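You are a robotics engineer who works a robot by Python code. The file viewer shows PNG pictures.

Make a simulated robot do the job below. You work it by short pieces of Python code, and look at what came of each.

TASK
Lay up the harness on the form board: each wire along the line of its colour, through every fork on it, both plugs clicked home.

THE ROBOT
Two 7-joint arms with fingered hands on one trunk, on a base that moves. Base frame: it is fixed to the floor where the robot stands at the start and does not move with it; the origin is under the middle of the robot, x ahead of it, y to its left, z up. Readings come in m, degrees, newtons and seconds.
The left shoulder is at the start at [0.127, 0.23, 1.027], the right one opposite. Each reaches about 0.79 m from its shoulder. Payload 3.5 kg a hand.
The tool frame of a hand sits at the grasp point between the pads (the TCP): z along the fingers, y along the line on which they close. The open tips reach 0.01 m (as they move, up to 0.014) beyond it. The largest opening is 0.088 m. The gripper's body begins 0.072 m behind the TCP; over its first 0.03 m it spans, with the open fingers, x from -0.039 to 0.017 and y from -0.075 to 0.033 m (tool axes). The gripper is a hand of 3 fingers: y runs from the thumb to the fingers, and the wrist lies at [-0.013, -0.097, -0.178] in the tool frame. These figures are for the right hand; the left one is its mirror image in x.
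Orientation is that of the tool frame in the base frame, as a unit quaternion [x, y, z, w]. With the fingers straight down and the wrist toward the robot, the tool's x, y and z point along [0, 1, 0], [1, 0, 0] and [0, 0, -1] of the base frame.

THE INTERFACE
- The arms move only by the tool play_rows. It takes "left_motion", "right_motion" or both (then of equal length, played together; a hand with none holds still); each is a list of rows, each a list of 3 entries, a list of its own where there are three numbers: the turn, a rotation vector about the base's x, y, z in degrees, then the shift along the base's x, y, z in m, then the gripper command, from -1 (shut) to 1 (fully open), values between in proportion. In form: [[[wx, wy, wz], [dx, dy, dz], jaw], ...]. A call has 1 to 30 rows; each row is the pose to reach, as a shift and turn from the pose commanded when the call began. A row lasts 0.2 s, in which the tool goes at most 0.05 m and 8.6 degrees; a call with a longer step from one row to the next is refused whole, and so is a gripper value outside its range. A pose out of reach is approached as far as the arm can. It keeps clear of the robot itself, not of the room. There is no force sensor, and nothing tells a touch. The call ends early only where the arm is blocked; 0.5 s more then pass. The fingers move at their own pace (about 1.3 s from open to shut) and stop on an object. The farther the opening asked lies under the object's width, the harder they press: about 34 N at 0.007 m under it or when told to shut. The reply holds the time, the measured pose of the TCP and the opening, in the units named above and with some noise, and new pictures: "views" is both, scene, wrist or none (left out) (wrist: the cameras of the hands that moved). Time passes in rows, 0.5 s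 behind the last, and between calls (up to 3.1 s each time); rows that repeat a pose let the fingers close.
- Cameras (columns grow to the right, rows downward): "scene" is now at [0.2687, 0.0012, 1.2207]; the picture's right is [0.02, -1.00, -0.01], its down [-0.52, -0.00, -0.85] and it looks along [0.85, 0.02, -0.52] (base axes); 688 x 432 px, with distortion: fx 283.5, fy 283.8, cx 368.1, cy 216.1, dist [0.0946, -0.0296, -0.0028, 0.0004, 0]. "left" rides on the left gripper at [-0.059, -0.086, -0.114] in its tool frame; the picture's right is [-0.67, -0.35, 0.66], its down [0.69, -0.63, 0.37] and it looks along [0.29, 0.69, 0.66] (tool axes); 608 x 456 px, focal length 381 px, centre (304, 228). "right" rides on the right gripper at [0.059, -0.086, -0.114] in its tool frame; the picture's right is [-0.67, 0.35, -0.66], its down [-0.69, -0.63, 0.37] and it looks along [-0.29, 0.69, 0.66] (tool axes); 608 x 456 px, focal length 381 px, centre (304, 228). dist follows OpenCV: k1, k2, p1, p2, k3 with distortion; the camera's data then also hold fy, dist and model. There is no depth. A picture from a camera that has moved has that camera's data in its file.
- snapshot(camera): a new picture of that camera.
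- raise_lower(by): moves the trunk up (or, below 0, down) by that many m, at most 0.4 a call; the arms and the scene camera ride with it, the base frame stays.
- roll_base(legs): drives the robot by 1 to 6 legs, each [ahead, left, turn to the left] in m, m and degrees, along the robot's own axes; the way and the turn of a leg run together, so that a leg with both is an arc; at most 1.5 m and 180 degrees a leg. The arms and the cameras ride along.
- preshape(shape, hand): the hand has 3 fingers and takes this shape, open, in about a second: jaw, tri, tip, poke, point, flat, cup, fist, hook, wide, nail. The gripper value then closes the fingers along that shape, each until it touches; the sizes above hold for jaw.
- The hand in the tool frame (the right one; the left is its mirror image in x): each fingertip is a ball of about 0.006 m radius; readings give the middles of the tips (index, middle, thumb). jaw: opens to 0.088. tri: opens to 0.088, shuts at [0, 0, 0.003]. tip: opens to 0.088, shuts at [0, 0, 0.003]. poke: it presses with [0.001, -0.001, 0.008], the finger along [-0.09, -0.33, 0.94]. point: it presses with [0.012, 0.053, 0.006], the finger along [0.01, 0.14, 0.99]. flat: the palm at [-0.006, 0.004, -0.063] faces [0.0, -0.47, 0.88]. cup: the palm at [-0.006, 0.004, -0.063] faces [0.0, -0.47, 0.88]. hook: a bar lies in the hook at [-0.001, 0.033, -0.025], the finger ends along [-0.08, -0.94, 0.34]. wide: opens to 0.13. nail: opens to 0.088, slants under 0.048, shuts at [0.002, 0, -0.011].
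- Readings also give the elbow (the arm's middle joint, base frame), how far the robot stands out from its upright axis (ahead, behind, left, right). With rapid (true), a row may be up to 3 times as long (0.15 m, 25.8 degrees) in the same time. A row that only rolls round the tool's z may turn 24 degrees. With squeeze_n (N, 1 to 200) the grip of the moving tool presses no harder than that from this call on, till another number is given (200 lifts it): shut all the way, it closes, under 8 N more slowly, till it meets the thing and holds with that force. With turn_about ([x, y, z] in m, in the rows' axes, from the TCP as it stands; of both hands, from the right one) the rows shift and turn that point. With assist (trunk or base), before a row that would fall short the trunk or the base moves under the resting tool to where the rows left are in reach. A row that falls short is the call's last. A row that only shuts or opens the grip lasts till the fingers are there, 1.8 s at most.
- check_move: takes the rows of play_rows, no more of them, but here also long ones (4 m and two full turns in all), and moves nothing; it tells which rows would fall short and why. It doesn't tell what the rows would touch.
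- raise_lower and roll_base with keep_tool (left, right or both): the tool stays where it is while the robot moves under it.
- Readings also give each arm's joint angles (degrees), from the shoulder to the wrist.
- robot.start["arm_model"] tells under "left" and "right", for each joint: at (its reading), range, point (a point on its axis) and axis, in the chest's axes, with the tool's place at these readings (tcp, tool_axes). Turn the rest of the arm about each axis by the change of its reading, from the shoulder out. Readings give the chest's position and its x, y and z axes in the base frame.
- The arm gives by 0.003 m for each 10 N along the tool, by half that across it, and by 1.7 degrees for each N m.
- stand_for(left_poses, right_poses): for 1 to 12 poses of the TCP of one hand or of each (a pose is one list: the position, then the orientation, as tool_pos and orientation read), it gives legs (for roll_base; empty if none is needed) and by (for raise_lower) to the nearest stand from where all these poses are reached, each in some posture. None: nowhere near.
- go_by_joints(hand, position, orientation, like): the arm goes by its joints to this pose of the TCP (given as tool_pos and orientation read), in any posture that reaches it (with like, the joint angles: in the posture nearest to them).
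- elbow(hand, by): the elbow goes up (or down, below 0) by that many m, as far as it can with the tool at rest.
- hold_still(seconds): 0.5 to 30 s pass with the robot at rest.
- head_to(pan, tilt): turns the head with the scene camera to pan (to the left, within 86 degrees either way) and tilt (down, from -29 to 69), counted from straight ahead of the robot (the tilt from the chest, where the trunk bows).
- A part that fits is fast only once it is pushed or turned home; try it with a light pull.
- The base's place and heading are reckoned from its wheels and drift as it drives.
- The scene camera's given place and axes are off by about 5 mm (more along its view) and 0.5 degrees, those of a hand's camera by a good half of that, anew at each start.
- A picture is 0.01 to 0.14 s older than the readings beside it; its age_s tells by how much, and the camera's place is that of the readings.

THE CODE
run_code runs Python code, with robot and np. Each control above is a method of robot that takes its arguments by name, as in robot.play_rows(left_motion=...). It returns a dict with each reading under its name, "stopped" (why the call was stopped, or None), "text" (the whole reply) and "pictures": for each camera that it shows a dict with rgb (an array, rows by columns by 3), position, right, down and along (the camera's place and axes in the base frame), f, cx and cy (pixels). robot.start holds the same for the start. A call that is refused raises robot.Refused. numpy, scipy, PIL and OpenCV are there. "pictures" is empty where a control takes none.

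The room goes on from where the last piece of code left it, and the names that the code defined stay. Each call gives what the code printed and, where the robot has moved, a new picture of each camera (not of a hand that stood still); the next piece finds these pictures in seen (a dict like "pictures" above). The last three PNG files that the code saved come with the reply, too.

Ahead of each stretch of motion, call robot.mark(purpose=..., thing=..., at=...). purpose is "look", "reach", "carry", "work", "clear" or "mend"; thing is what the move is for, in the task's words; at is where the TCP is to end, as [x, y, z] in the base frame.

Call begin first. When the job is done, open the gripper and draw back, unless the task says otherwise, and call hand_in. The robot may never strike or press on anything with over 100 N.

Request:
begin()

```text
The code runs in /workdir/runs/start0.
time_s: 0.0
left_tool_pos: [0.4638, 0.0937, 1.1311]
left_orientation: [0.707, 0.707, -0.001, -0.001]
left_finger_gap: 0.0879
left_shape: jaw
left_fingertips: [[-0.0049, 0.0481, 0.0022], [0.0096, 0.0503, 0.0026], [-0.0001, -0.0504, 0.0012]]
left_joint angles: [146.3, 66.2, -71.9, 109.0, 141.8, -121.8, 118.0]
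left_elbow: [0.3139, 0.3743, 1.2166]
right_tool_pos: [0.4566, -0.3235, 1.1471]
right_orientation: [0.707, 0.707, 0.0, -0.001]
right_finger_gap: 0.0873
right_shape: jaw
right_fingertips: [[0.005, 0.0487, 0.0023], [-0.0089, 0.0503, 0.0028], [-0.0002, -0.0501, 0.0004]]
right_joint angles: [114.0, 96.4, -37.1, 106.7, 149.9, -135.9, 93.0]
right_elbow: [0.2313, -0.4964, 1.1244]
trunk travel left (down, up): [-0.1, 0.355]
robot x, y, heading: [-0.004, 0.0006, 0.2]
stands out: [0.527, 0.241, 0.435, 0.566]
chest position: [0.0725, -0.0012, 1.0095]
chest axes: [[0.9449, 0.0003, -0.3273], [0.0, 1.0, 0.0008], [0.3273, -0.0007, 0.9449]]
head pan, tilt: [1.3, 12.4]
at 0 s; pictures: scene, right, left
```

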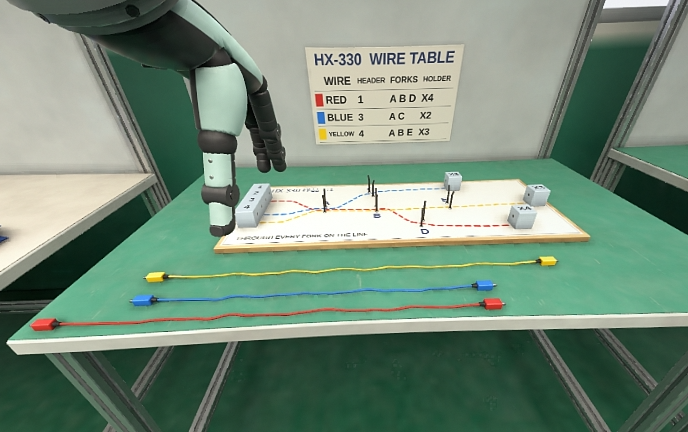

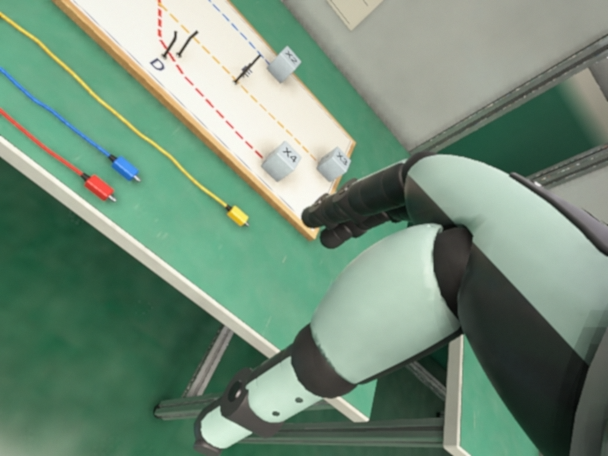

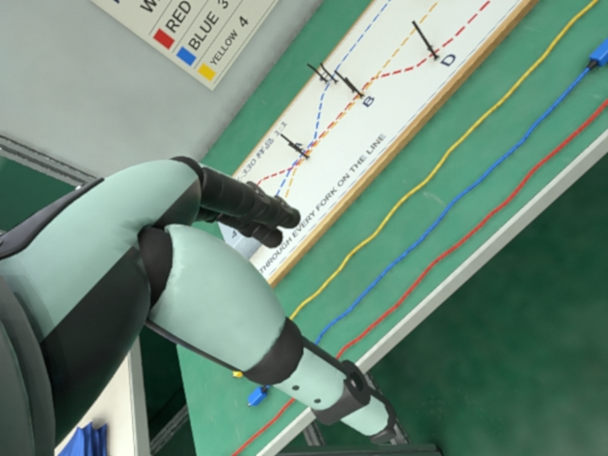

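```python
import numpy as np, cv2, json
from PIL import Image
S=robot.start
print(S.keys())
for k,v in S.items():
    if k not in('pictures','text'): print(k,v)
for c,p in S['pictures'].items():
    print(c,{k:(v if k!='rgb' else v.shape) for k,v in p.items()})
def up(p,box,s,name):
    im=Image.fromarray(p['rgb'] if isinstance(p,dict) else p).crop(box)
    im=im.resize((int(im.width*s),int(im.height*s)),Image.BICUBIC); im.save(name)
up(S['pictures']['scene'],(200,150,610,270),4,'a.png')
up(S['pictures']['right'],(60,0,380,260),4,'b.png')
up(S['pictures']['left'],(200,0,520,300),4,'c.png')
```

```text
dict_keys(['stopped', 'text', 'time_s', 'left_tool_pos', 'left_orientation', 'left_finger_gap', 'left_shape', 'left_fingertips', 'left_joint angles', 'left_elbow', 'right_tool_pos', 'right_orientation', 'right_finger_gap', 'right_shape', 'right_fingertips', 'right_joint angles', 'right_elbow', 'trunk travel left (down, up)', 'robot x, y, heading', 'stands out', 'chest position', 'chest axes', 'head pan, tilt', 'pictures', 'arm_model'])
stopped None
time_s 0.0
left_tool_pos [0.4638, 0.0937, 1.1311]
left_orientation [0.707, 0.707, -0.001, -0.001]
left_finger_gap 0.0879
left_shape jaw
left_fingertips [[-0.0049, 0.0481, 0.0022], [0.0096, 0.0503, 0.0026], [-0.0001, -0.0504, 0.0012]]
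left_joint angles [146.3, 66.2, -71.9, 109.0, 141.8, -121.8, 118.0]
left_elbow [0.3139, 0.3743, 1.2166]
right_tool_pos [0.4566, -0.3235, 1.1471]
right_orientation [0.707, 0.707, 0.0, -0.001]
right_finger_gap 0.0873
right_shape jaw
right_fingertips [[0.005, 0.0487, 0.0023], [-0.0089, 0.0503, 0.0028], [-0.0002, -0.0501, 0.0004]]
right_joint angles [114.0, 96.4, -37.1, 106.7, 149.9, -135.9, 93.0]
right_elbow [0.2313, -0.4964, 1.1244]
trunk travel left (down, up) [-0.1, 0.355]
robot x, y, heading [-0.004, 0.0006, 0.2]
stands out [0.527, 0.241, 0.435, 0.566]
chest position [0.0725, -0.0012, 1.0095]
chest axes [[0.9449, 0.0003, -0.3273], [0.0, 1.0, 0.0008], [0.3273, -0.0007, 0.9449]]
head pan, tilt [1.3, 12.4]
arm_model {'left': {'at': [146.28, 66.18, -71.86, 108.99, 141.85, -121.81, 118.04], 'range': [[-66.0, 170.0], [-23.0, 147.0], [-147.0, 147.0], [2.0, 144.0], [-164.0, 164.0], [-164.0, 164.0], [-172.0, 172.0]], 'point': [[0.0357, 0.1738, 0.0001], [0.0467, 0.2304, 0.0349], [0.0793, 0.281, 0.1023], [0.1595, 0.3753, 0.2754], [0.1717, 0.295, 0.3264], [0.174, 0.1084, 0.3807], [0.2197, 0.1084, 0.3502]], 'axis': [[0.0009, -0.9556, -0.2948], [-0.8339, -0.1635, 0.5272], [-0.3615, -0.56, -0.7454], [0.9223, -0.0976, -0.374], [-0.0116, 0.9602, -0.2792], [-0.8405, 0.4066, -0.3581], [-0.8316, 0.0003, 0.5554]], 'slides': [False, False, False, False, False, False, False], 'tcp': [0.3241, 0.0956, 0.2448], 'tool_axes': [[-0.0002, 1.0, -0.0009], [0.944, 0.0005, 0.3299], [0.3299, -0.0008, -0.944]]}, 'right': {'at': [113.97, 96.38, -37.12, 106.67, 149.95, -135.85, 93.0], 'range': [[-66.0, 170.0], [-23.0, 147.0], [-147.0, 147.0], [2.0, 144.0], [-164.0, 164.0], [-164.0, 164.0], [-172.0, 172.0]], 'point': [[0.0357, -0.1722, 0.0003], [0.0537, -0.2313, 0.0272], [0.0691, -0.3141, 0.0601], [0.111, -0.4957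, 0.1628], [0.1318, -0.459, 0.249], [0.1622, -0.3344, 0.395], [0.2079, -0.3344, 0.3644]], 'axis': [[-0.0014, -0.9551, 0.2962], [0.4097, -0.2708, -0.8711], [0.1697, -0.9156, 0.3644], [-0.9619, -0.0736, 0.2632], [0.1565, 0.6413, 0.7512], [0.8964, 0.0447, 0.441], [0.8314, -0.0008, -0.5557]], 'slides': [False, False, False, False, False, False, False], 'tcp': [0.3123, -0.3219, 0.259], 'tool_axes': [[0.0008, 1.0, -0.0003], [0.9441, -0.0007, 0.3296], [0.3296, -0.0005, -0.9441]]}}
scene {'position': array([2.6870e-01, 1.2000e-03, 1.2207e+00]), 'right': array([ 0.0216, -0.9997, -0.0083]), 'down': array([-0.5219, -0.0042, -0.853 ]), 'along': array([ 0.8527,  0.0227, -0.5219]), 'f': 283.5, 'cx': 368.1, 'cy': 216.1, 'fy': 283.8, 'dist': array([ 0.0946, -0.0296, -0.0028,  0.0004,  0.    ]), 'model': 'radial', 'age_s': 0.015, 'rgb': (432, 688, 3)}
right {'position': array([ 0.3711, -0.2632,  1.2619]), 'right': array([ 0.35  , -0.6699,  0.6548]), 'down': array([-0.6301, -0.6855, -0.3646]), 'along': array([ 0.6932, -0.2851, -0.662 ]), 'f': 381.0, 'cx': 304.0, 'cy': 228.0, 'age_s': 0.021, 'rgb': (456, 608, 3)}
left {'position': array([0.3781, 0.0347, 1.2447]), 'right': array([-0.3486, -0.6694, -0.656 ]), 'down': array([-0.6304,  0.6854, -0.3645]), 'along': array([ 0.6937,  0.2864, -0.6609]), 'f': 381.0, 'cx': 304.0, 'cy': 228.0, 'age_s': 0.035, 'rgb': (456, 608, 3)}
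at 0 s; pictures: a.png, b.png, c.png
```

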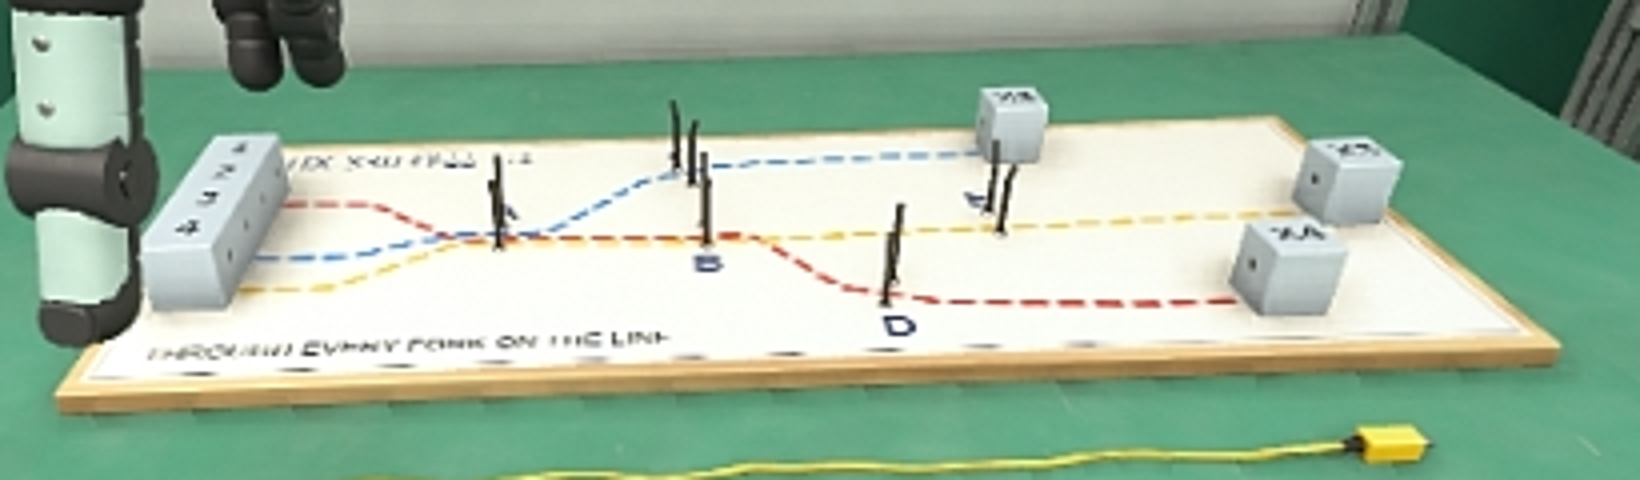

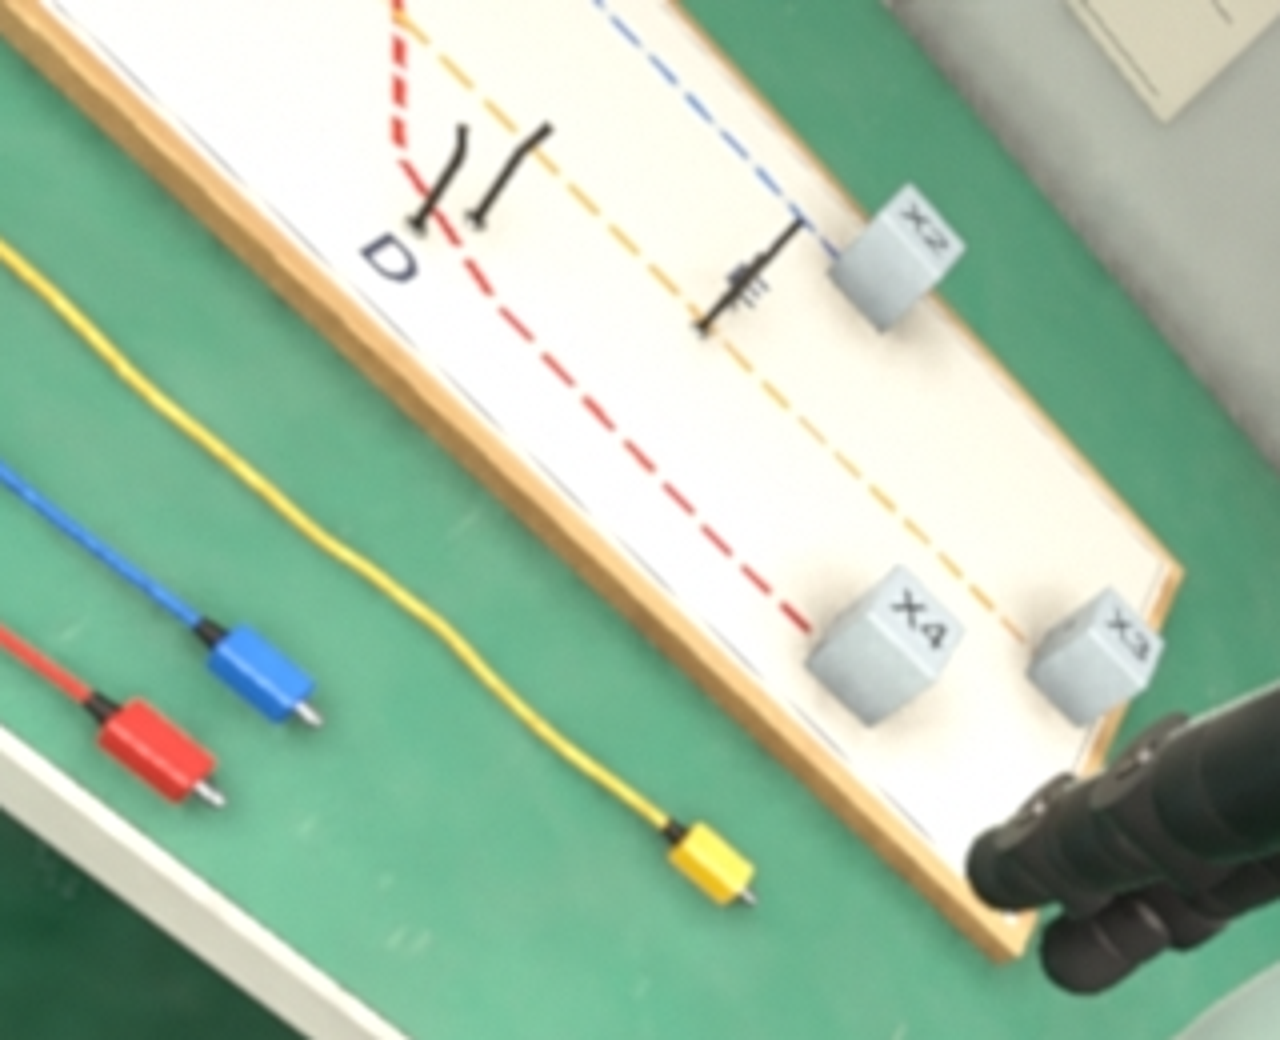

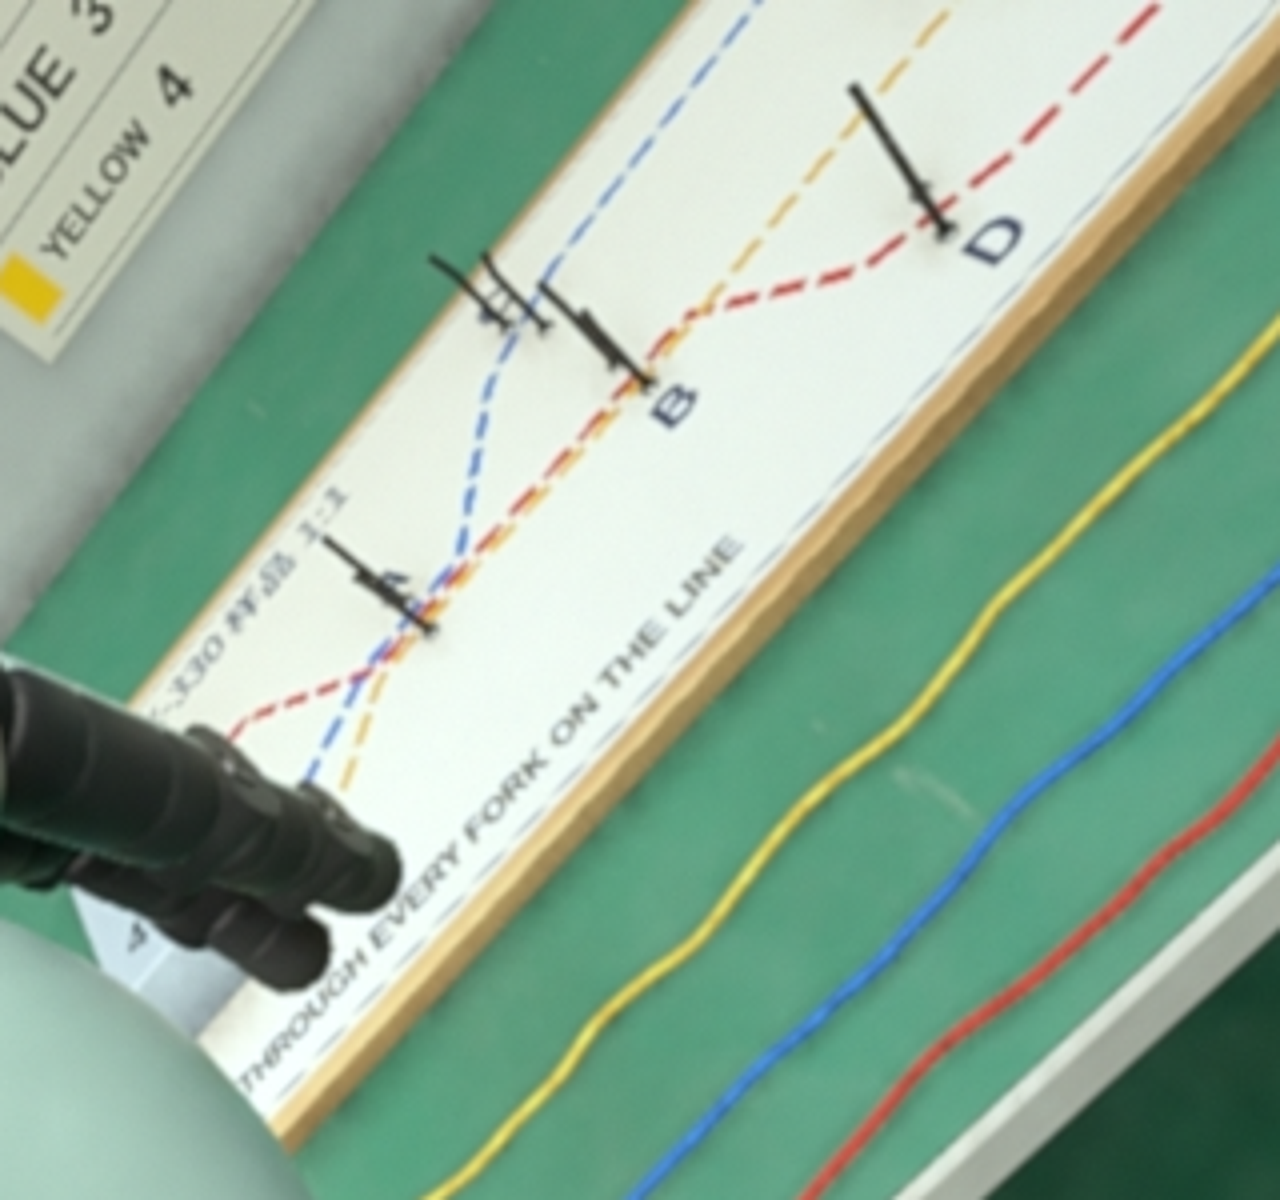

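```python
from scipy.spatial.transform import Rotation as Rot
np.set_printoptions(precision=4,suppress=True,linewidth=160)
def camR(p): return np.array([p['right'],p['down'],p['along']],float)
def Kof(p): return np.array([[p['f'],0,p['cx']],[0,p.get('fy',p['f']),p['cy']],[0,0,1.]])
def ray(p,u,v):
    if 'dist' in p and p['dist'] is not None:
        x,y=cv2.undistortPointsIter(np.array([[[u,v]]],float),Kof(p),np.array(p['dist'],float),None,None,(3,50,1e-9))[0,0]
    else: x,y=(u-p['cx'])/p['f'],(v-p['cy'])/p['f']
    d=camR(p).T@np.array([x,y,1.]); return np.array(p['position'],float),d/np.linalg.norm(d)
def proj(p,X):
    X=np.atleast_2d(np.array(X,float)); c=(X-p['position'])@camR(p).T
    d=np.array(p['dist'],float) if 'dist' in p else np.zeros(5)
    uv=cv2.projectPoints(c,np.zeros(3),np.zeros(3),Kof(p),d)[0][:,0]
    return uv[0] if len(uv)==1 else uv
def onz(p,u,v,z):
    o,d=ray(p,u,v); return o+d*(z-o[2])/d[2]
def tri(obs):
    A=np.zeros((3,3));b=np.zeros(3)
    for p,u,v in obs:
        o,d=ray(p,u,v);M=np.eye(3)-np.outer(d,d);A+=M;b+=M@o
    X=np.linalg.solve(A,b)
    return X,[np.round(proj(p,X)-[u,v],1) for p,u,v in obs]
P0=S['pictures'];sc,rc,lc=P0['scene'],P0['right'],P0['left']
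a=lambda x,y:(sc,200+x/4-.5,150+y/4-.5)
b=lambda x,y:(rc,60+x/4-.5,y/4-.5)
c=lambda x,y:(lc,200+x/4-.5,y/4-.5)
pts={'Dnear':[a(886,302),b(417,226),c(946,231)],'Dfar':[a(893,280),b(476,220),c(921,191)],'Dfartop':[a(901,205),b(549,127),c(853,87)],
'Enear':[a(1001,233),b(702,327)],'Bnear':[a(707,243),c(648,384)],'Anear':[a(499,247),c(431,629)],'Cnear':[a(692,183),c(543,326)],'Cfar':[a(676,168),c(503,325)],
'boardFRtop':[a(1560,345),b(1020,950)],'boardBRtop':[a(1275,117),b(1183,570)],
'X4 top near right':[a(1345,255),b(927,682)],'X4 bottom near right':[a(1330,314),b(870,724)],'yplugR':[a(1393,440),b(712,862)]}
for k,v in pts.items(): print(k,*tri(v))
```

```text
Dnear [ 0.8561 -0.1092  0.8385] [array([-1.4, -0.8]), array([0.1, 1.1]), array([ 1.8, -1. ])]
Dfar [ 0.8835 -0.1174  0.838 ] [array([-1.4, -1. ]), array([-0.1,  1.5]), array([ 1.6, -0.9])]
Dfartop [ 0.8901 -0.1188  0.8882] [array([-1.3, -1. ]), array([-0.3,  1.7]), array([ 1.4, -0.9])]
Enear [ 0.939  -0.1988  0.8412] [array([-0.4, -1.2]), array([-0.8,  1.9])]
Bnear [ 0.9636 -0.0025  0.8144] [array([-0.4,  0.2]), array([ 0.3, -0.7])]
Anear [0.9683 0.1458 0.808 ] [array([-0.1,  0. ]), array([ 0.1, -0.2])]
Cnear [1.0741 0.0087 0.8052] [array([-0.2,  0.1]), array([ 0.1, -0.4])]
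Cfar [1.1123 0.0218 0.7996] [array([-0.1,  0. ]), array([ 0. , -0.2])]
boardFRtop [ 0.8123 -0.4697  0.8408] [array([-0.6, -0.8]), array([-0.4,  1.1])]
boardBRtop [ 1.13   -0.4538  0.8367] [array([-0.2, -0.7]), array([-0.5,  0.9])]
X4 top near right [ 0.8382 -0.3591  0.8824] [array([-0.3, -0.6]), array([-0.4,  0.9])]
X4 bottom near right [ 0.8348 -0.3591  0.8466] [array([-0.6, -1.2]), array([-0.7,  1.7])]
yplugR [ 0.7306 -0.3437  0.8393] [array([-0.5, -0.8]), array([-0.4,  1.1])]
at 0 s; pictures: none, as the robot has not moved
```

```python
up(sc,(0,240,344,380),4.5,'a.png')
up(sc,(400,230,688,350),5,'b.png')
up(sc,(225,170,345,245),12,'c.png')
zt=0.822
for k,(u,v) in {'edgeL':(8,341),'edgeM':(350,326),'edgeR':(680,314),'backR':(552,159),'backL':(215,169),'rL':(43,324),'rR':(492,303),'bL':(143,300),'bR':(484,286),'yL':(155,276),'yR':(548,261)}.items():
    print(k,onz(sc,u,v,zt+ (0.008 if len(k)==2 else 0)))
zb=0.835
for k,(x,y) in {'Anear':(499,247),'Bnear':(707,243),'Cnear':(692,183),'Cfar':(676,168),'Dnear':(886,302),'Dfar':(893,280),'Enear':(1001,233),'Efar':(990,210),'red0':(285,205),'blue0':(255,258),'yel0':(238,289),'X4':(1238,301),'X3':(1295,213),'X2':(980,154),'bFL':(57,396),'bFR':(1560,345),'bBR':(1275,117)}.items():
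    print(k,onz(*a(x,y),zb))
```

```text
edgeL [0.55   0.5565 0.822 ]
edgeM [0.5748 0.0408 0.822 ]
edgeR [ 0.6164 -0.4955  0.822 ]
backR [ 1.3321 -0.6607  0.822 ]
backL [1.2387 0.5772 0.822 ]
rL [0.5751 0.5228 0.83  ]
rR [ 0.6212 -0.2017  0.83  ]
bL [0.6234 0.4032 0.83  ]
bR [ 0.6609 -0.2014  0.83  ]
yL [0.6824 0.422  0.83  ]
yR [ 0.7347 -0.35    0.83  ]
Anear [0.9227 0.1361 0.835 ]
Bnear [ 0.9292 -0.0033  0.835 ]
Cnear [1.017  0.0075 0.835 ]
Cfar [1.0416 0.0198 0.835 ]
Dnear [ 0.8578 -0.1133  0.835 ]
Dfar [ 0.8833 -0.1212  0.835 ]
Enear [ 0.9435 -0.2017  0.835 ]
Efar [ 0.9758 -0.2012  0.835 ]
red0 [0.9796 0.2964 0.835 ]
blue0 [0.9067 0.2931 0.835 ]
yel0 [0.869 0.291 0.835]
X4 [ 0.8608 -0.323   0.835 ]
X3 [ 0.9706 -0.4024  0.835 ]
X2 [ 1.0651 -0.2125  0.835 ]
bFL [0.7609 0.3495 0.835 ]
bFR [ 0.8173 -0.4761  0.835 ]
bBR [ 1.1285 -0.4543  0.835 ]
at 0 s; pictures: a.png, b.png, c.png
```

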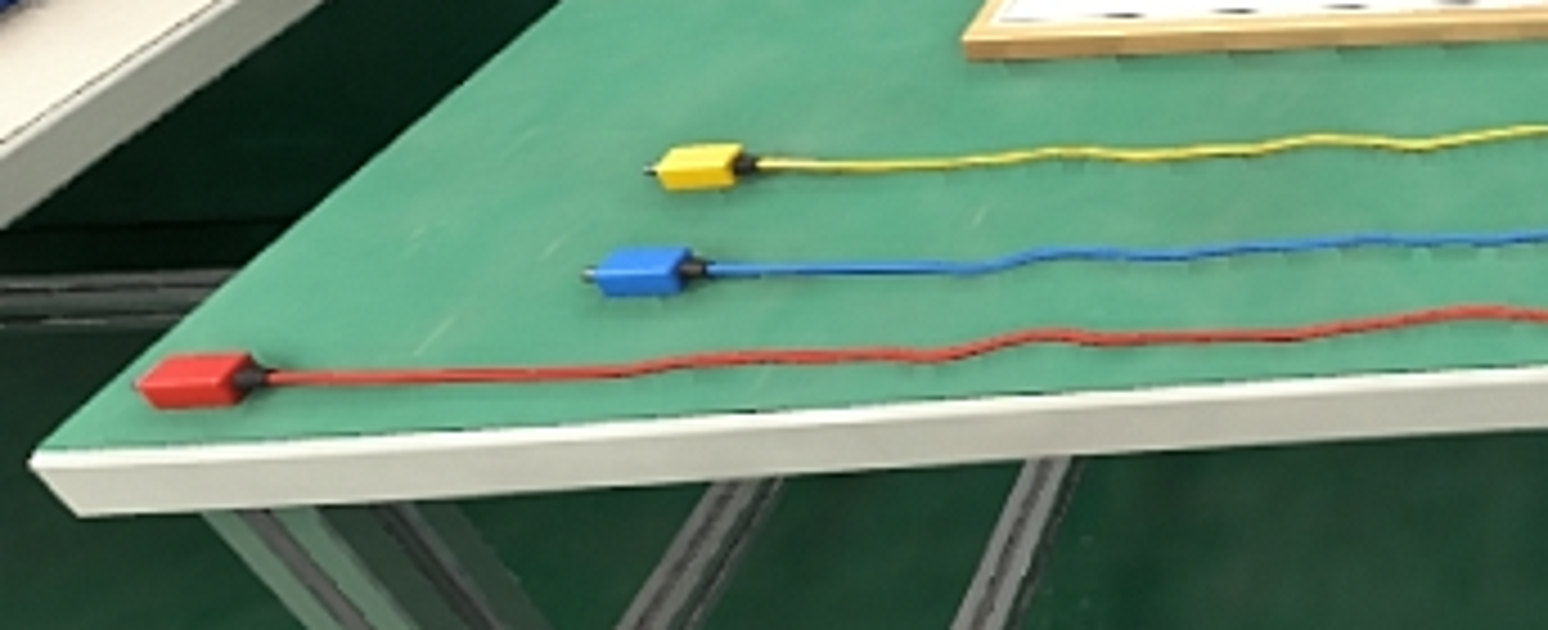

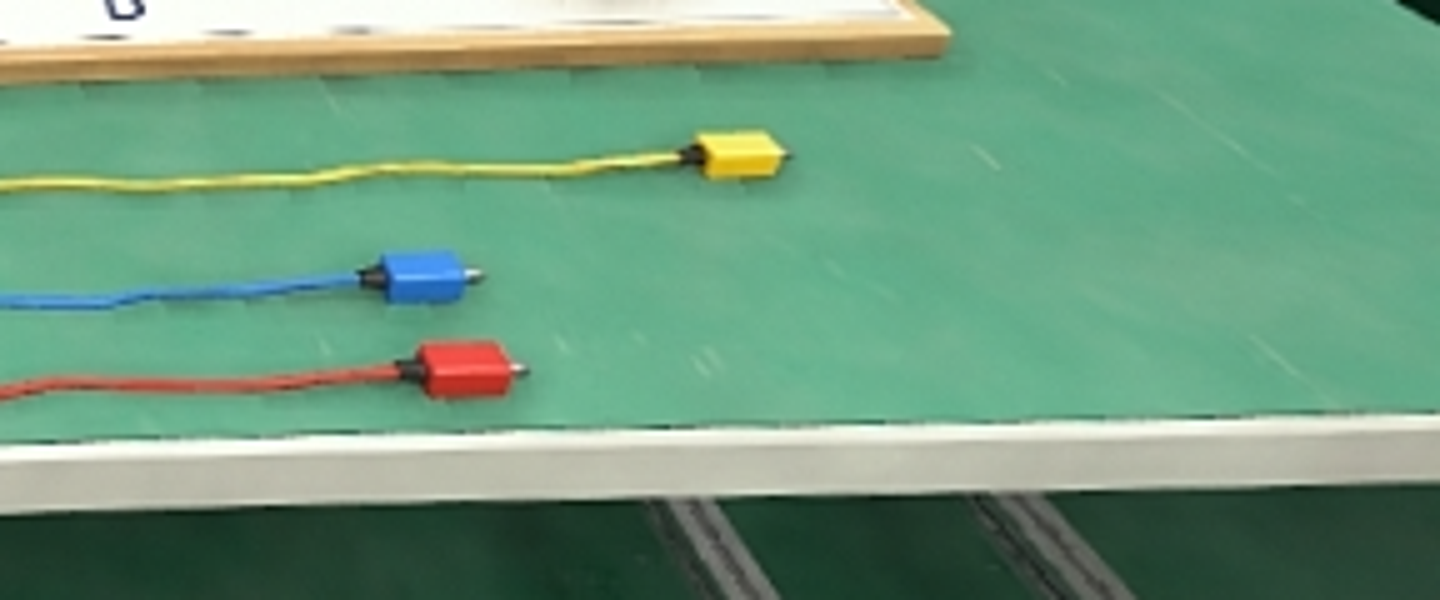

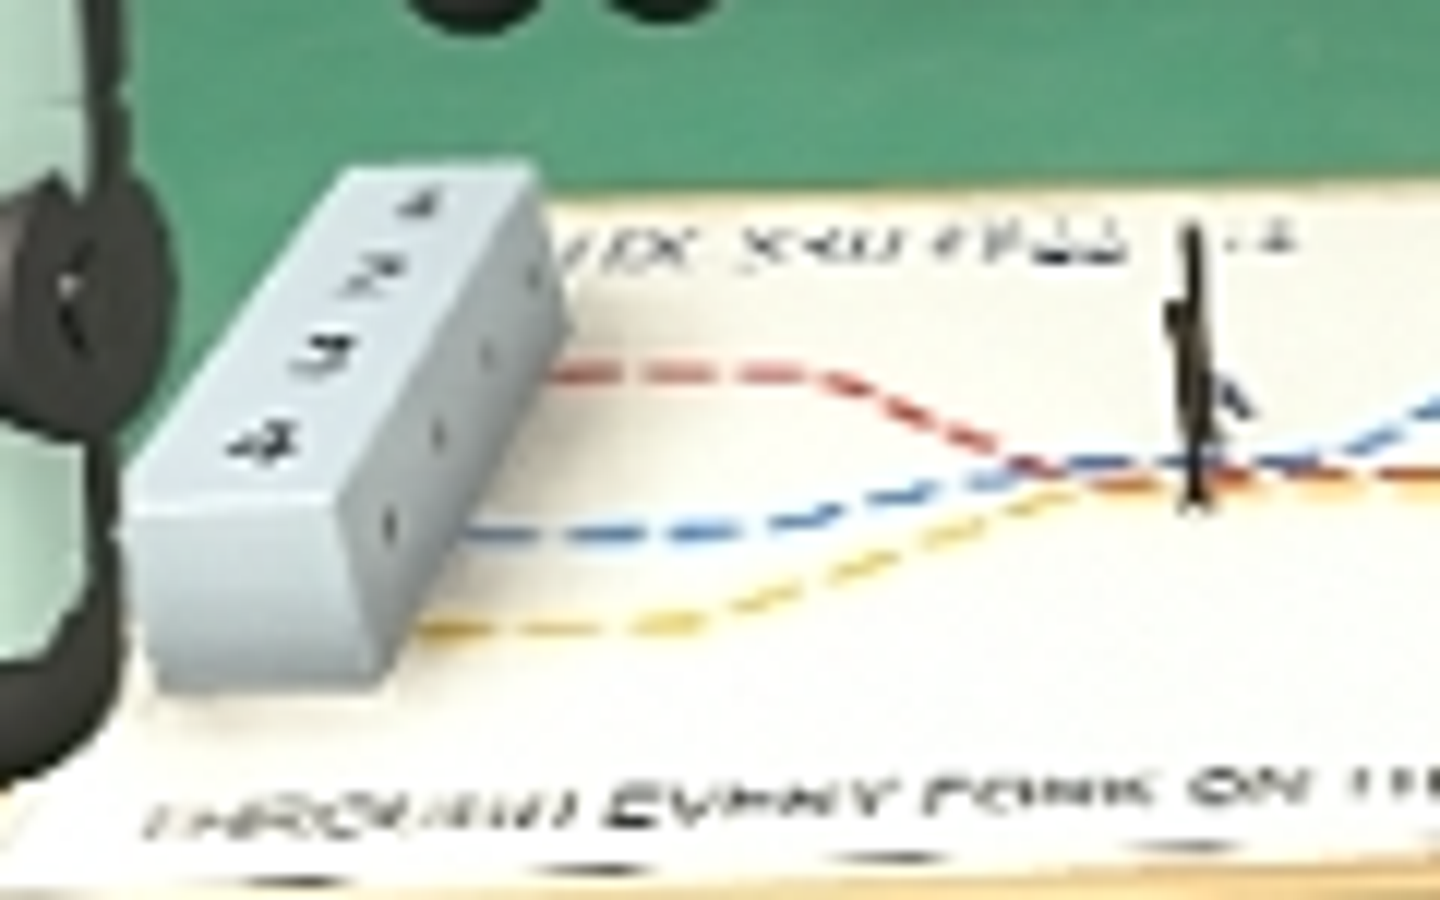

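```python
Rdown=np.array([[0,1,0],[1,0,0],[0,0,-1.]]).T
def Rz(d): return Rot.from_euler('z',d,degrees=True).as_matrix()
def Ry(d): return Rot.from_euler('y',d,degrees=True).as_matrix()
def Rx(d): return Rot.from_euler('x',d,degrees=True).as_matrix()
def q(R): return list(Rot.from_matrix(R).as_quat())
qd=q(Rz(3)@Rdown)
Lp=[[0.575,0.523,0.832],[0.623,0.403,0.832],[0.682,0.422,0.832]]
Ls=[[0.98,0.28,0.862],[0.87,0.275,0.862]]
Rp=[[0.621,-0.2,0.832],[0.66,-0.2,0.832],[0.735,-0.35,0.832]]
Rs=[[0.86,-0.305,0.862],[0.97,-0.385,0.862],[1.065,-0.195,0.862]]
def sf(L,R):
    try:
        r=robot.stand_for(left_poses=[list(p)+qd for p in L],right_poses=[list(p)+qd for p in R]); print(r['text'] if isinstance(r,dict) else r)
    except Exception as e: print('ERR',e)
sf(Lp+Ls,Rp+Rs); sf(Ls,Rs); sf(Lp,Rp); sf(Ls,Rs[:2]); sf(Lp+Ls,Rp+Rs[:2])
```

```text
legs: None
by: None
legs: [[0.375, 0.0, 0.0]]
by: 0.0
legs: [[0.075, 0.0, 0.0]]
by: 0.0
legs: [[0.3, 0.0, 0.0]]
by: 0.0
legs: [[0.3, -0.15, 0.0], [0.0, 0.0, -15.0]]
by: 0.0
at 0 s; pictures: scene
```

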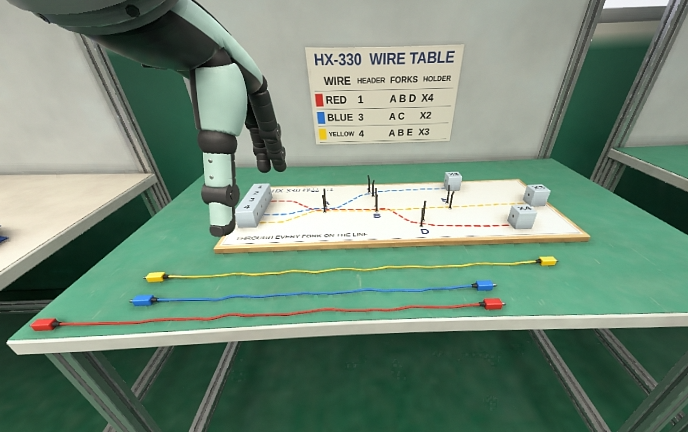

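```python
from scipy.optimize import least_squares
AM=S['arm_model']
def fk(h,j,chest=None,full=False):
    m=AM[h]; R=np.eye(3);t=np.zeros(3);pts=[]
    for i in range(7):
        ax=np.array(m['axis'][i]);ax/=np.linalg.norm(ax);p=np.array(m['point'][i])
        Ri=Rot.from_rotvec(ax*np.radians(j[i]-m['at'][i])).as_matrix()
        pts.append(R@p+t)
        t=R@(p-Ri@p)+t;R=R@Ri
    P=R@np.array(m['tcp'])+t;O=R@np.array(m['tool_axes']).T
    cp,cR=chest if chest is not None else CH
    if full: return cp+cR@P,cR@O,np.array([cp+cR@x for x in pts])
    return cp+cR@P,cR@O
CH=(np.array(S['chest position']),np.array(S['chest axes']).T)
for h in('left','right'): print(fk(h,S[h+'_joint angles'],full=True))
def ok(h,p,R):
    kw={h+'_poses':[list(p)+q(R)]}
    r=robot.stand_for(**kw); return r['legs']==[] and r['by']==0, r['legs'],r['by']
import time
t0=time.time()
for bx in (0.2,0.25,0.3,0.35):
    print(bx,[int(ok('left',np.array(p)-[bx,0,0],Rz(3)@Rdown)[0]) for p in Lp+Ls],[int(ok('right',np.array(p)-[bx,0,0],Rz(3)@Rdown)[0]) for p in Rp+Rs],time.time()-t0)
```

```text
(array([0.459 , 0.0945, 1.1348]), array([[-0.0006,  1.    ,  0.0035],
       [ 1.    ,  0.0007,  0.0006],
       [ 0.0007,  0.0035, -1.    ]]), array([[0.1063, 0.1726, 0.998 ],
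       [0.128 , 0.2292, 1.0274],
       [0.1809, 0.2798, 1.0804],
       [0.3133, 0.374 , 1.2178],
       [0.3415, 0.2937, 1.262 ],
       [0.3616, 0.1071, 1.3123],
       [0.3948, 0.1071, 1.2686]]))
(array([ 0.4523, -0.3234,  1.152 ]), array([[ 0.0011,  1.    ,  0.004 ],
       [ 1.    , -0.0011, -0.0012],
       [-0.0012,  0.004 , -1.    ]]), array([[ 0.1063, -0.1734,  0.998 ],
       [ 0.1321, -0.2325,  1.0175],
       [ 0.1574, -0.3153,  1.0434],
       [ 0.2305, -0.497 ,  1.1267],
       [ 0.2783, -0.4603,  1.2014],
       [ 0.3547, -0.3358,  1.3295],
       [ 0.3879, -0.3358,  1.2857]]))
0.2 [1, 1, 1, 0, 1] [0, 1, 1, 1, 0, 0] 2.6647720336914062
0.25 [1, 1, 1, 0, 1] [0, 0, 1, 1, 0, 0] 5.381016969680786
0.3 [1, 0, 1, 1, 1] [0, 0, 1, 1, 1, 0] 8.156487941741943
0.35 [1, 0, 1, 1, 1] [0, 0, 1, 1, 1, 0] 11.272313117980957
at 0 s; pictures: scene
```

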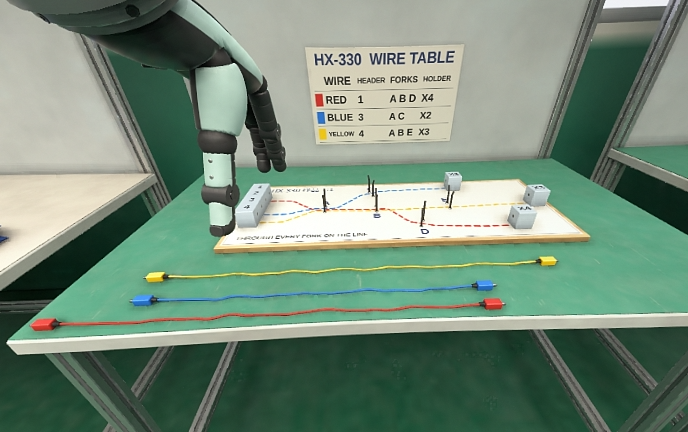

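```python
def toolT(r,h): return np.array(r[h+'_tool_pos']),Rot.from_quat(r[h+'_orientation']).as_matrix()
def tipsW(r,h):
    t,R=toolT(r,h); return t+np.array(r[h+'_fingertips'])@R.T
def view(p,box,s,name,marks=(),circles=(),lines=(),grid=0):
    rgb=p['rgb'] if isinstance(p,dict) else p
    x0,y0,x1,y1=[int(round(v)) for v in box]
    im=np.array(Image.fromarray(rgb).crop((x0,y0,x1,y1)).resize((int((x1-x0)*s),int((y1-y0)*s)),Image.BICUBIC)).copy()
    T=lambda u,v:(int(round(((u-x0+.5)*s-.5)*16)),int(round(((v-y0+.5)*s-.5)*16)))
    for m in marks: cv2.circle(im,T(*m),3*16,(255,0,255),-1,cv2.LINE_AA,4)
    for (u,v,r) in circles: cv2.circle(im,T(u,v),int(r*s*16),(255,0,255),1,cv2.LINE_AA,4)
    for (p1,p2) in lines: cv2.line(im,T(*p1),T(*p2),(255,0,255),1,cv2.LINE_AA,4)
    if name: Image.fromarray(im).save(name)
    return im
def tipcirc(p,r,h):
    W=tipsW(r,h); return [(*proj(p,X),p['f']*0.006/((X-p['position'])@p['along'])) for X in W]
def hcat(ims,name):
    H=max(i.shape[0] for i in ims)
    Image.fromarray(np.hstack([np.pad(i,((0,H-i.shape[0]),(0,6),(0,0))) for i in ims])).save(name)
print(tipcirc(rc,S,'right'),tipcirc(lc,S,'left'),tipcirc(sc,S,'left'))
hcat([view(rc,(285,175,385,275),7,None,circles=tipcirc(rc,S,'right')),view(rc,(170,356,270,456),7,None,circles=tipcirc(rc,S,'right'))],'a.png')
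hcat([view(lc,(223,175,323,275),7,None,circles=tipcirc(lc,S,'left')),view(lc,(338,356,438,456),7,None,circles=tipcirc(lc,S,'left'))],'b.png')
view(sc,(180,110,310,250),7,'c.png',circles=tipcirc(sc,S,'left'));
for h in('left','right'):
    t,R=toolT(S,h);p=P0[h];print(R.T@(p['position']-t),(camR(p)@R))
```

```text
[(np.float64(318.91390370440377), np.float64(219.95631095357226), np.float64(12.26714953338473)), (np.float64(337.42483789966127), np.float64(237.48939759568887), np.float64(11.920643194575181)), (np.float64(231.45582893314378), np.float64(425.41551412109993), np.float64(19.37238868129218))] [(np.float64(289.9883846529741), np.float64(217.68918511969133), np.float64(12.361501532323375)), (np.float64(270.0523954549593), np.float64(235.3765850438767), np.float64(11.976385991765316)), (np.float64(380.38492712005234), np.float64(422.8777557410073), np.float64(19.516535505890964))] [(np.float64(277.0839835305647), np.float64(161.38791710119085), np.float64(6.609903662685158)), (np.float64(261.63673433295247), np.float64(160.74370355559103), np.float64(6.5484218263165515)), (np.float64(219.69767968594226), np.float64(218.28494730699822), np.float64(9.844060161791015))]
[-0.059  -0.086  -0.1134] [[-0.6694 -0.3467  0.657 ]
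 [ 0.6854 -0.6294  0.3663]
 [ 0.2864  0.6956  0.6589]]
[ 0.0605 -0.0857 -0.1146] [[-0.669   0.3491 -0.6562]
 [-0.686  -0.6296  0.3645]
 [-0.286   0.6941  0.6606]]
at 0 s; pictures: a.png, b.png, c.png
```

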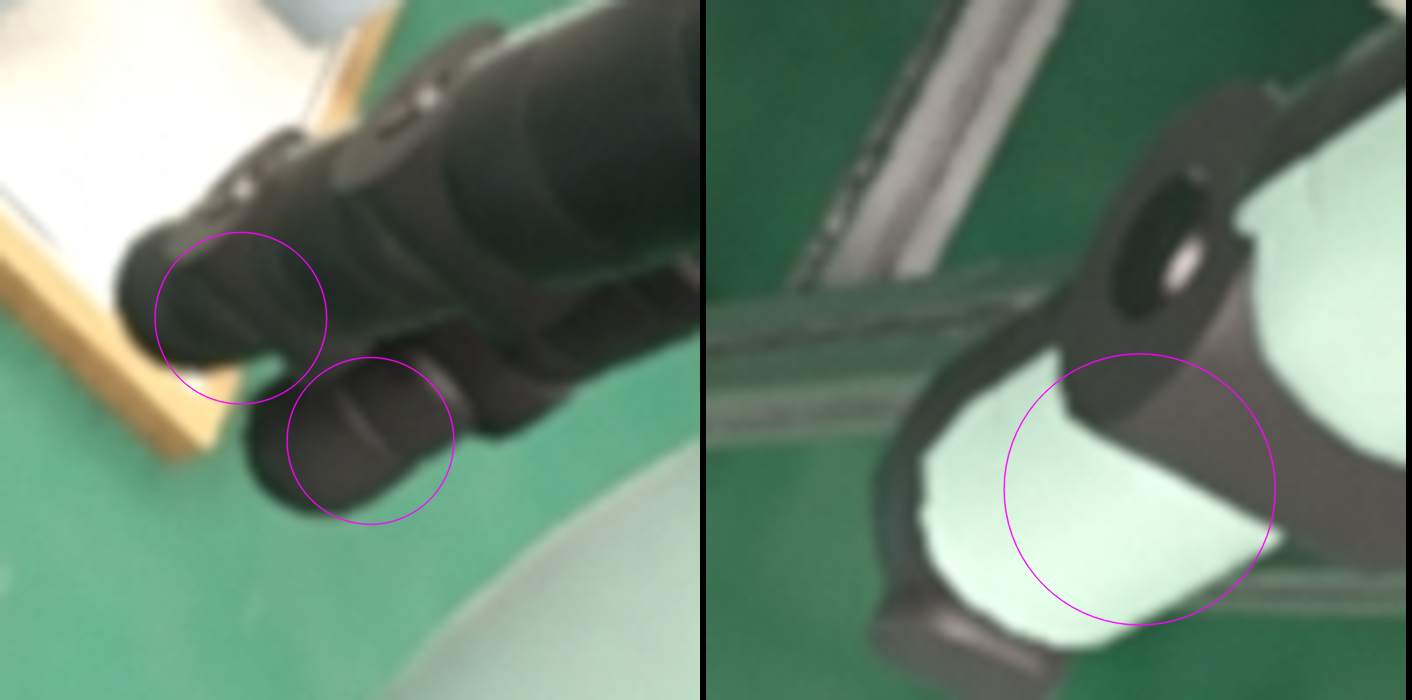

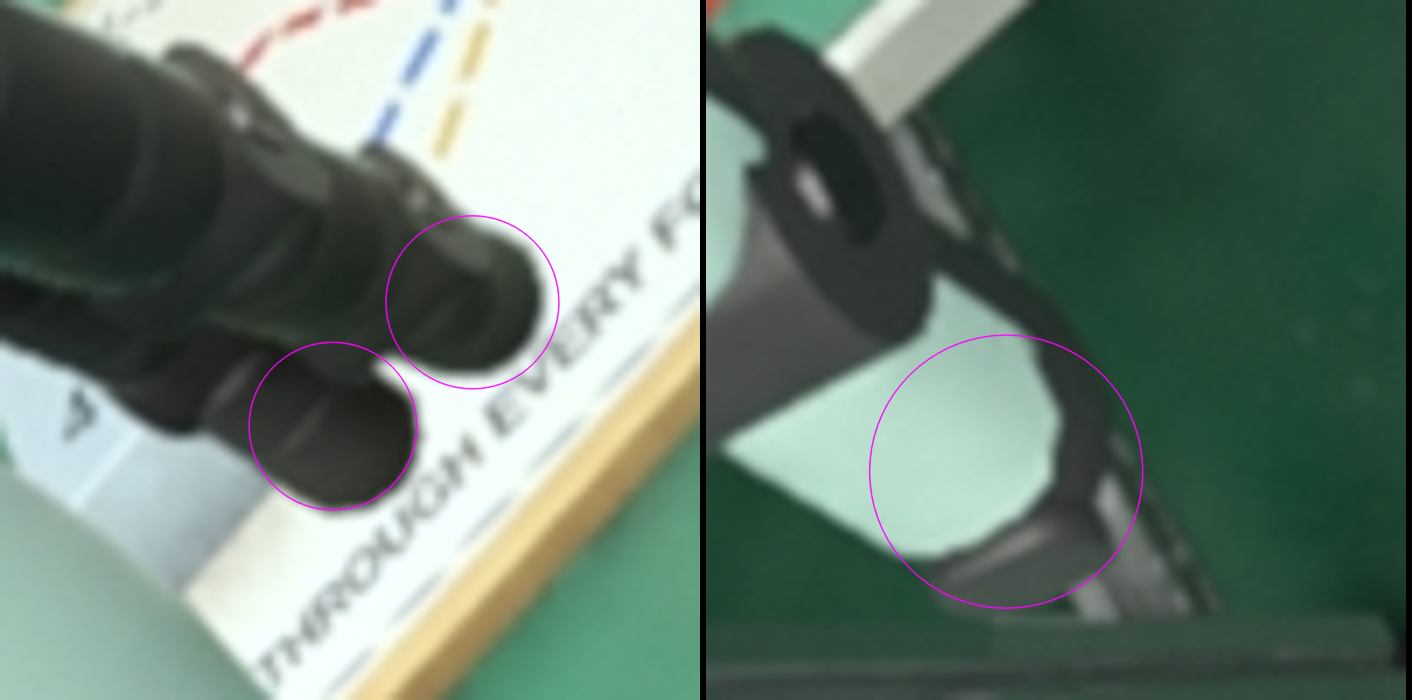

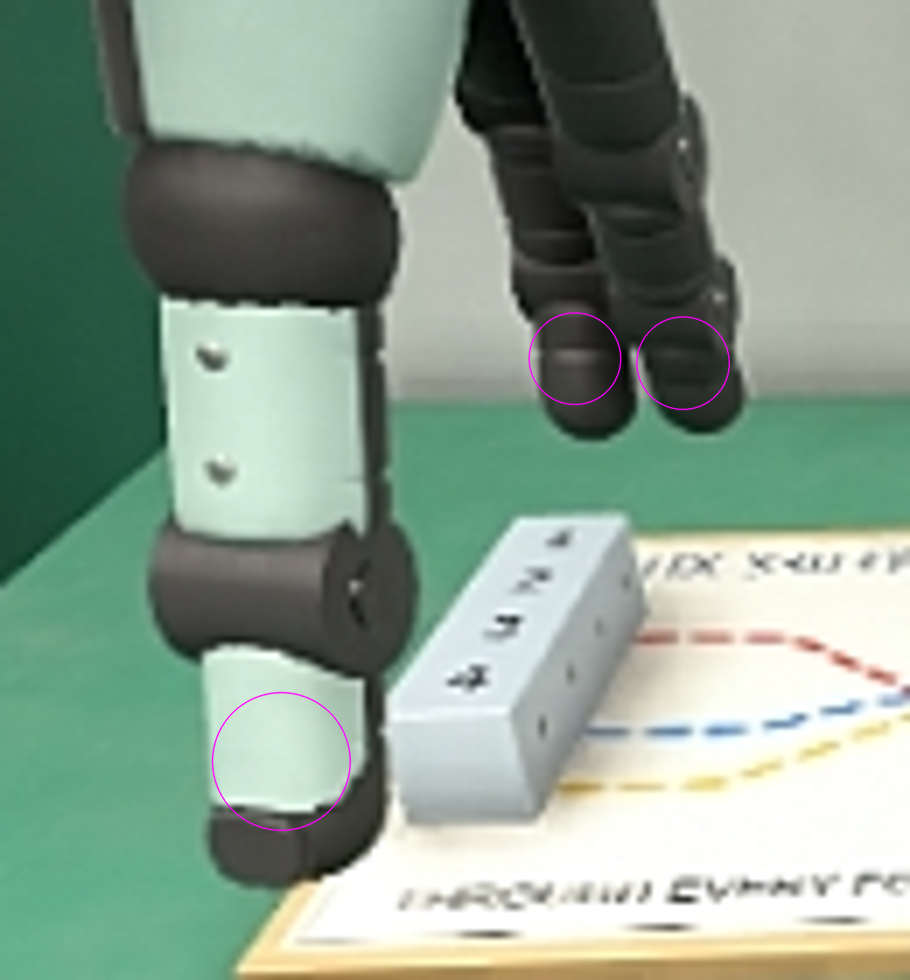

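```python
rs=[robot.snapshot(camera='right') for i in range(6)]
print(rs[0].keys())
for r in rs: 
    p=r['pictures']['right']; print(r.get('time_s'),r.get('right_tool_pos'),r.get('right_orientation'),p['position'],p['along'])
print(rs[0]['text'])
```

```text
dict_keys(['stopped', 'text', 'taken', 'pictures'])
None None None [ 0.3711 -0.2632  1.2619] [ 0.6932 -0.2851 -0.662 ]
None None None [ 0.3711 -0.2632  1.2619] [ 0.6932 -0.2851 -0.662 ]
None None None [ 0.3711 -0.2632  1.2619] [ 0.6932 -0.2851 -0.662 ]
None None None [ 0.3711 -0.2632  1.2619] [ 0.6932 -0.2851 -0.662 ]
None None None [ 0.3711 -0.2632  1.2619] [ 0.6932 -0.2851 -0.662 ]
None None None [ 0.3711 -0.2632  1.2619] [ 0.6932 -0.2851 -0.662 ]
taken
at 0 s; pictures: none, as the robot has not moved
```

```python
CMD={h:toolT(S,h) for h in('left','right')}
CMD={h:(CMD[h][0].copy(),Rdown.copy()) for h in CMD}
JAW={'left':1.0,'right':1.0}
LOG=[S]; STAND=[0]; stand=0
def g2j(g): return float(np.clip(2*g/0.088-1,-1,1))
def rows_for(h,poses,jaws):
    t0,R0=CMD[h]
    return [[[float(x) for x in np.degrees(Rot.from_matrix(R@R0.T).as_rotvec())],[float(x) for x in (np.array(t)-t0)],float(j)] for (t,R),j in zip(poses,jaws)]
def ease(n):
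    s=np.arange(1,n+1)/n
    return 0.5*s+0.5*(3*s*s-2*s**3)
def path(h,way,n,eased=True):
    # way: list of (pos,R or None); smooth curve through them
    from scipy.interpolate import PchipInterpolator
    P=[CMD[h][0]];Rs=[CMD[h][1]]
    for w in way: P.append(np.array(w[0],float));Rs.append(Rs[-1] if w[1] is None else w[1])
    P=np.array(P);rv=np.array([Rot.from_matrix(R@Rs[0].T).as_rotvec() for R in Rs])
    d=np.maximum(np.maximum(np.linalg.norm(np.diff(P,axis=0),axis=1),np.linalg.norm(np.diff(rv,axis=0),axis=1)*0.33),1e-6)
    s=np.r_[0,np.cumsum(d)];s/=s[-1]
    f=PchipInterpolator(s,np.c_[P,rv]);u=ease(n) if eased else np.arange(1,n+1)/n
    return [(x[:3],Rot.from_rotvec(x[3:]).as_matrix()@Rs[0]) for x in f(u)]
def show(r):
    print('t',r['time_s'],'stopped',r['stopped'],'base',r['robot x, y, heading'],'chest',r['chest position'])
    for h in('left','right'):
        t,R=toolT(r,h)
        print(h,t,'err mm',np.round((t-CMD[h][0])*1000,1),'rot',np.round(np.degrees(Rot.from_matrix(R@CMD[h][1].T).as_rotvec()),2),'gap',r[h+'_finger_gap'],'elbow',r[h+'_elbow'],'j',r[h+'_joint angles'])
def play(L=None,R=None,jl=None,jr=None,check=False,views='both',**kw):
    args={};js={}
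    for h,ps,j in(('left',L,jl),('right',R,jr)):
        if ps is None: continue
        n=len(ps)
        if j is None: j=[JAW[h]]*n
        elif np.isscalar(j): j=[j]*n
        js[h]=j;args[h+'_motion']=rows_for(h,ps,j)
    if check: 
        r=robot.check_move(**args);print(r['text']);return r
    r=robot.play_rows(views=views,**args,**kw)
    for h,ps in(('left',L),('right',R)):
        if ps is not None: CMD[h]=(np.array(ps[-1][0]),ps[-1][1]);JAW[h]=js[h][-1]
    r['stand']=stand;LOG.append(r);show(r);print('LOG',len(LOG)-1)
    return r
S['stand']=0
L=path('left',[([0.575,0.523,0.93],Rz(2)@Rdown)],16);R=path('right',[([0.62,-0.2,0.93],Rz(2)@Rdown)],16)
play(L,R,check=True);
```

```text
every row is in reach
left fingertips at the last pose, as now bent (base frame): [[0.622, 0.521, 0.93], [0.622, 0.535, 0.929], [0.523, 0.522, 0.931]]
right fingertips at the last pose, as now bent (base frame): [[0.667, -0.192, 0.931], [0.669, -0.206, 0.93], [0.568, -0.201, 0.932]]
at 0 s; pictures: scene
```

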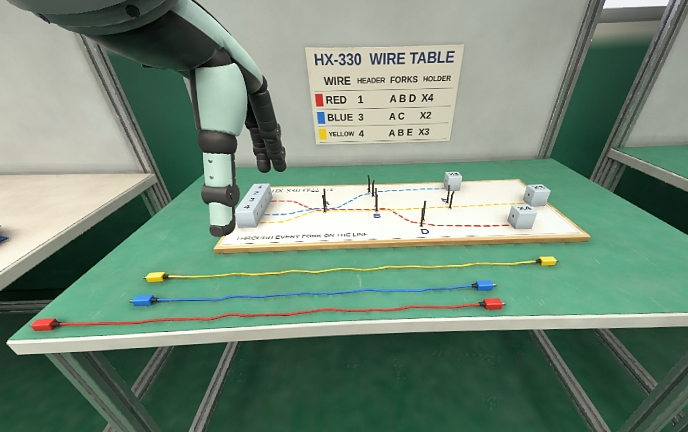

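```python
robot.mark(purpose='reach',thing='both plugs of the red wire',at=[0.575,0.523,0.835])
jj=list(np.linspace(1,g2j(0.032),12))+[g2j(0.032)]*4
r=play(L,R,jj,jj)
for h in('left','right'):
    t,Rr=toolT(r,h);p=r['pictures'][h];print(Rr.T@(p['position']-t),CMD[h][1].T@(p['position']-CMD[h][0]),r[h+'_fingertips'])
```

```text
t 4.3 stopped None base [-0.004, 0.0006, 0.2] chest [0.0714, 0.0011, 1.0113]
left [0.573  0.5234 0.9311] err mm [-2.   0.4  1.1] rot [-0.    0.16 -0.06] gap 0.0308 elbow [0.1864, 0.5197, 1.0985] j [92.3, 107.8, -72.1, 87.7, 119.8, -64.0, 23.6]
right [ 0.6175 -0.2002  0.9321] err mm [-2.5 -0.2  2.1] rot [-0.17  0.32 -0.06] gap 0.031 elbow [0.3603, -0.4299, 1.0093] j [87.2, 64.7, -41.4, 105.3, 97.8, -108.9, 87.1]
LOG 1
[-0.0593 -0.0862 -0.1126] [-0.0588 -0.0879 -0.1139] [[-0.0051, 0.0206, 0.0024], [0.0084, 0.0223, 0.0026], [0.0, -0.0225, 0.0028]]
[ 0.0601 -0.085  -0.1134] [ 0.0604 -0.0868 -0.1158] [[0.0049, 0.0217, 0.0033], [-0.009, 0.0224, 0.0038], [0.0005, -0.0231, 0.0024]]
at 4 s; pictures: scene, right, left
```

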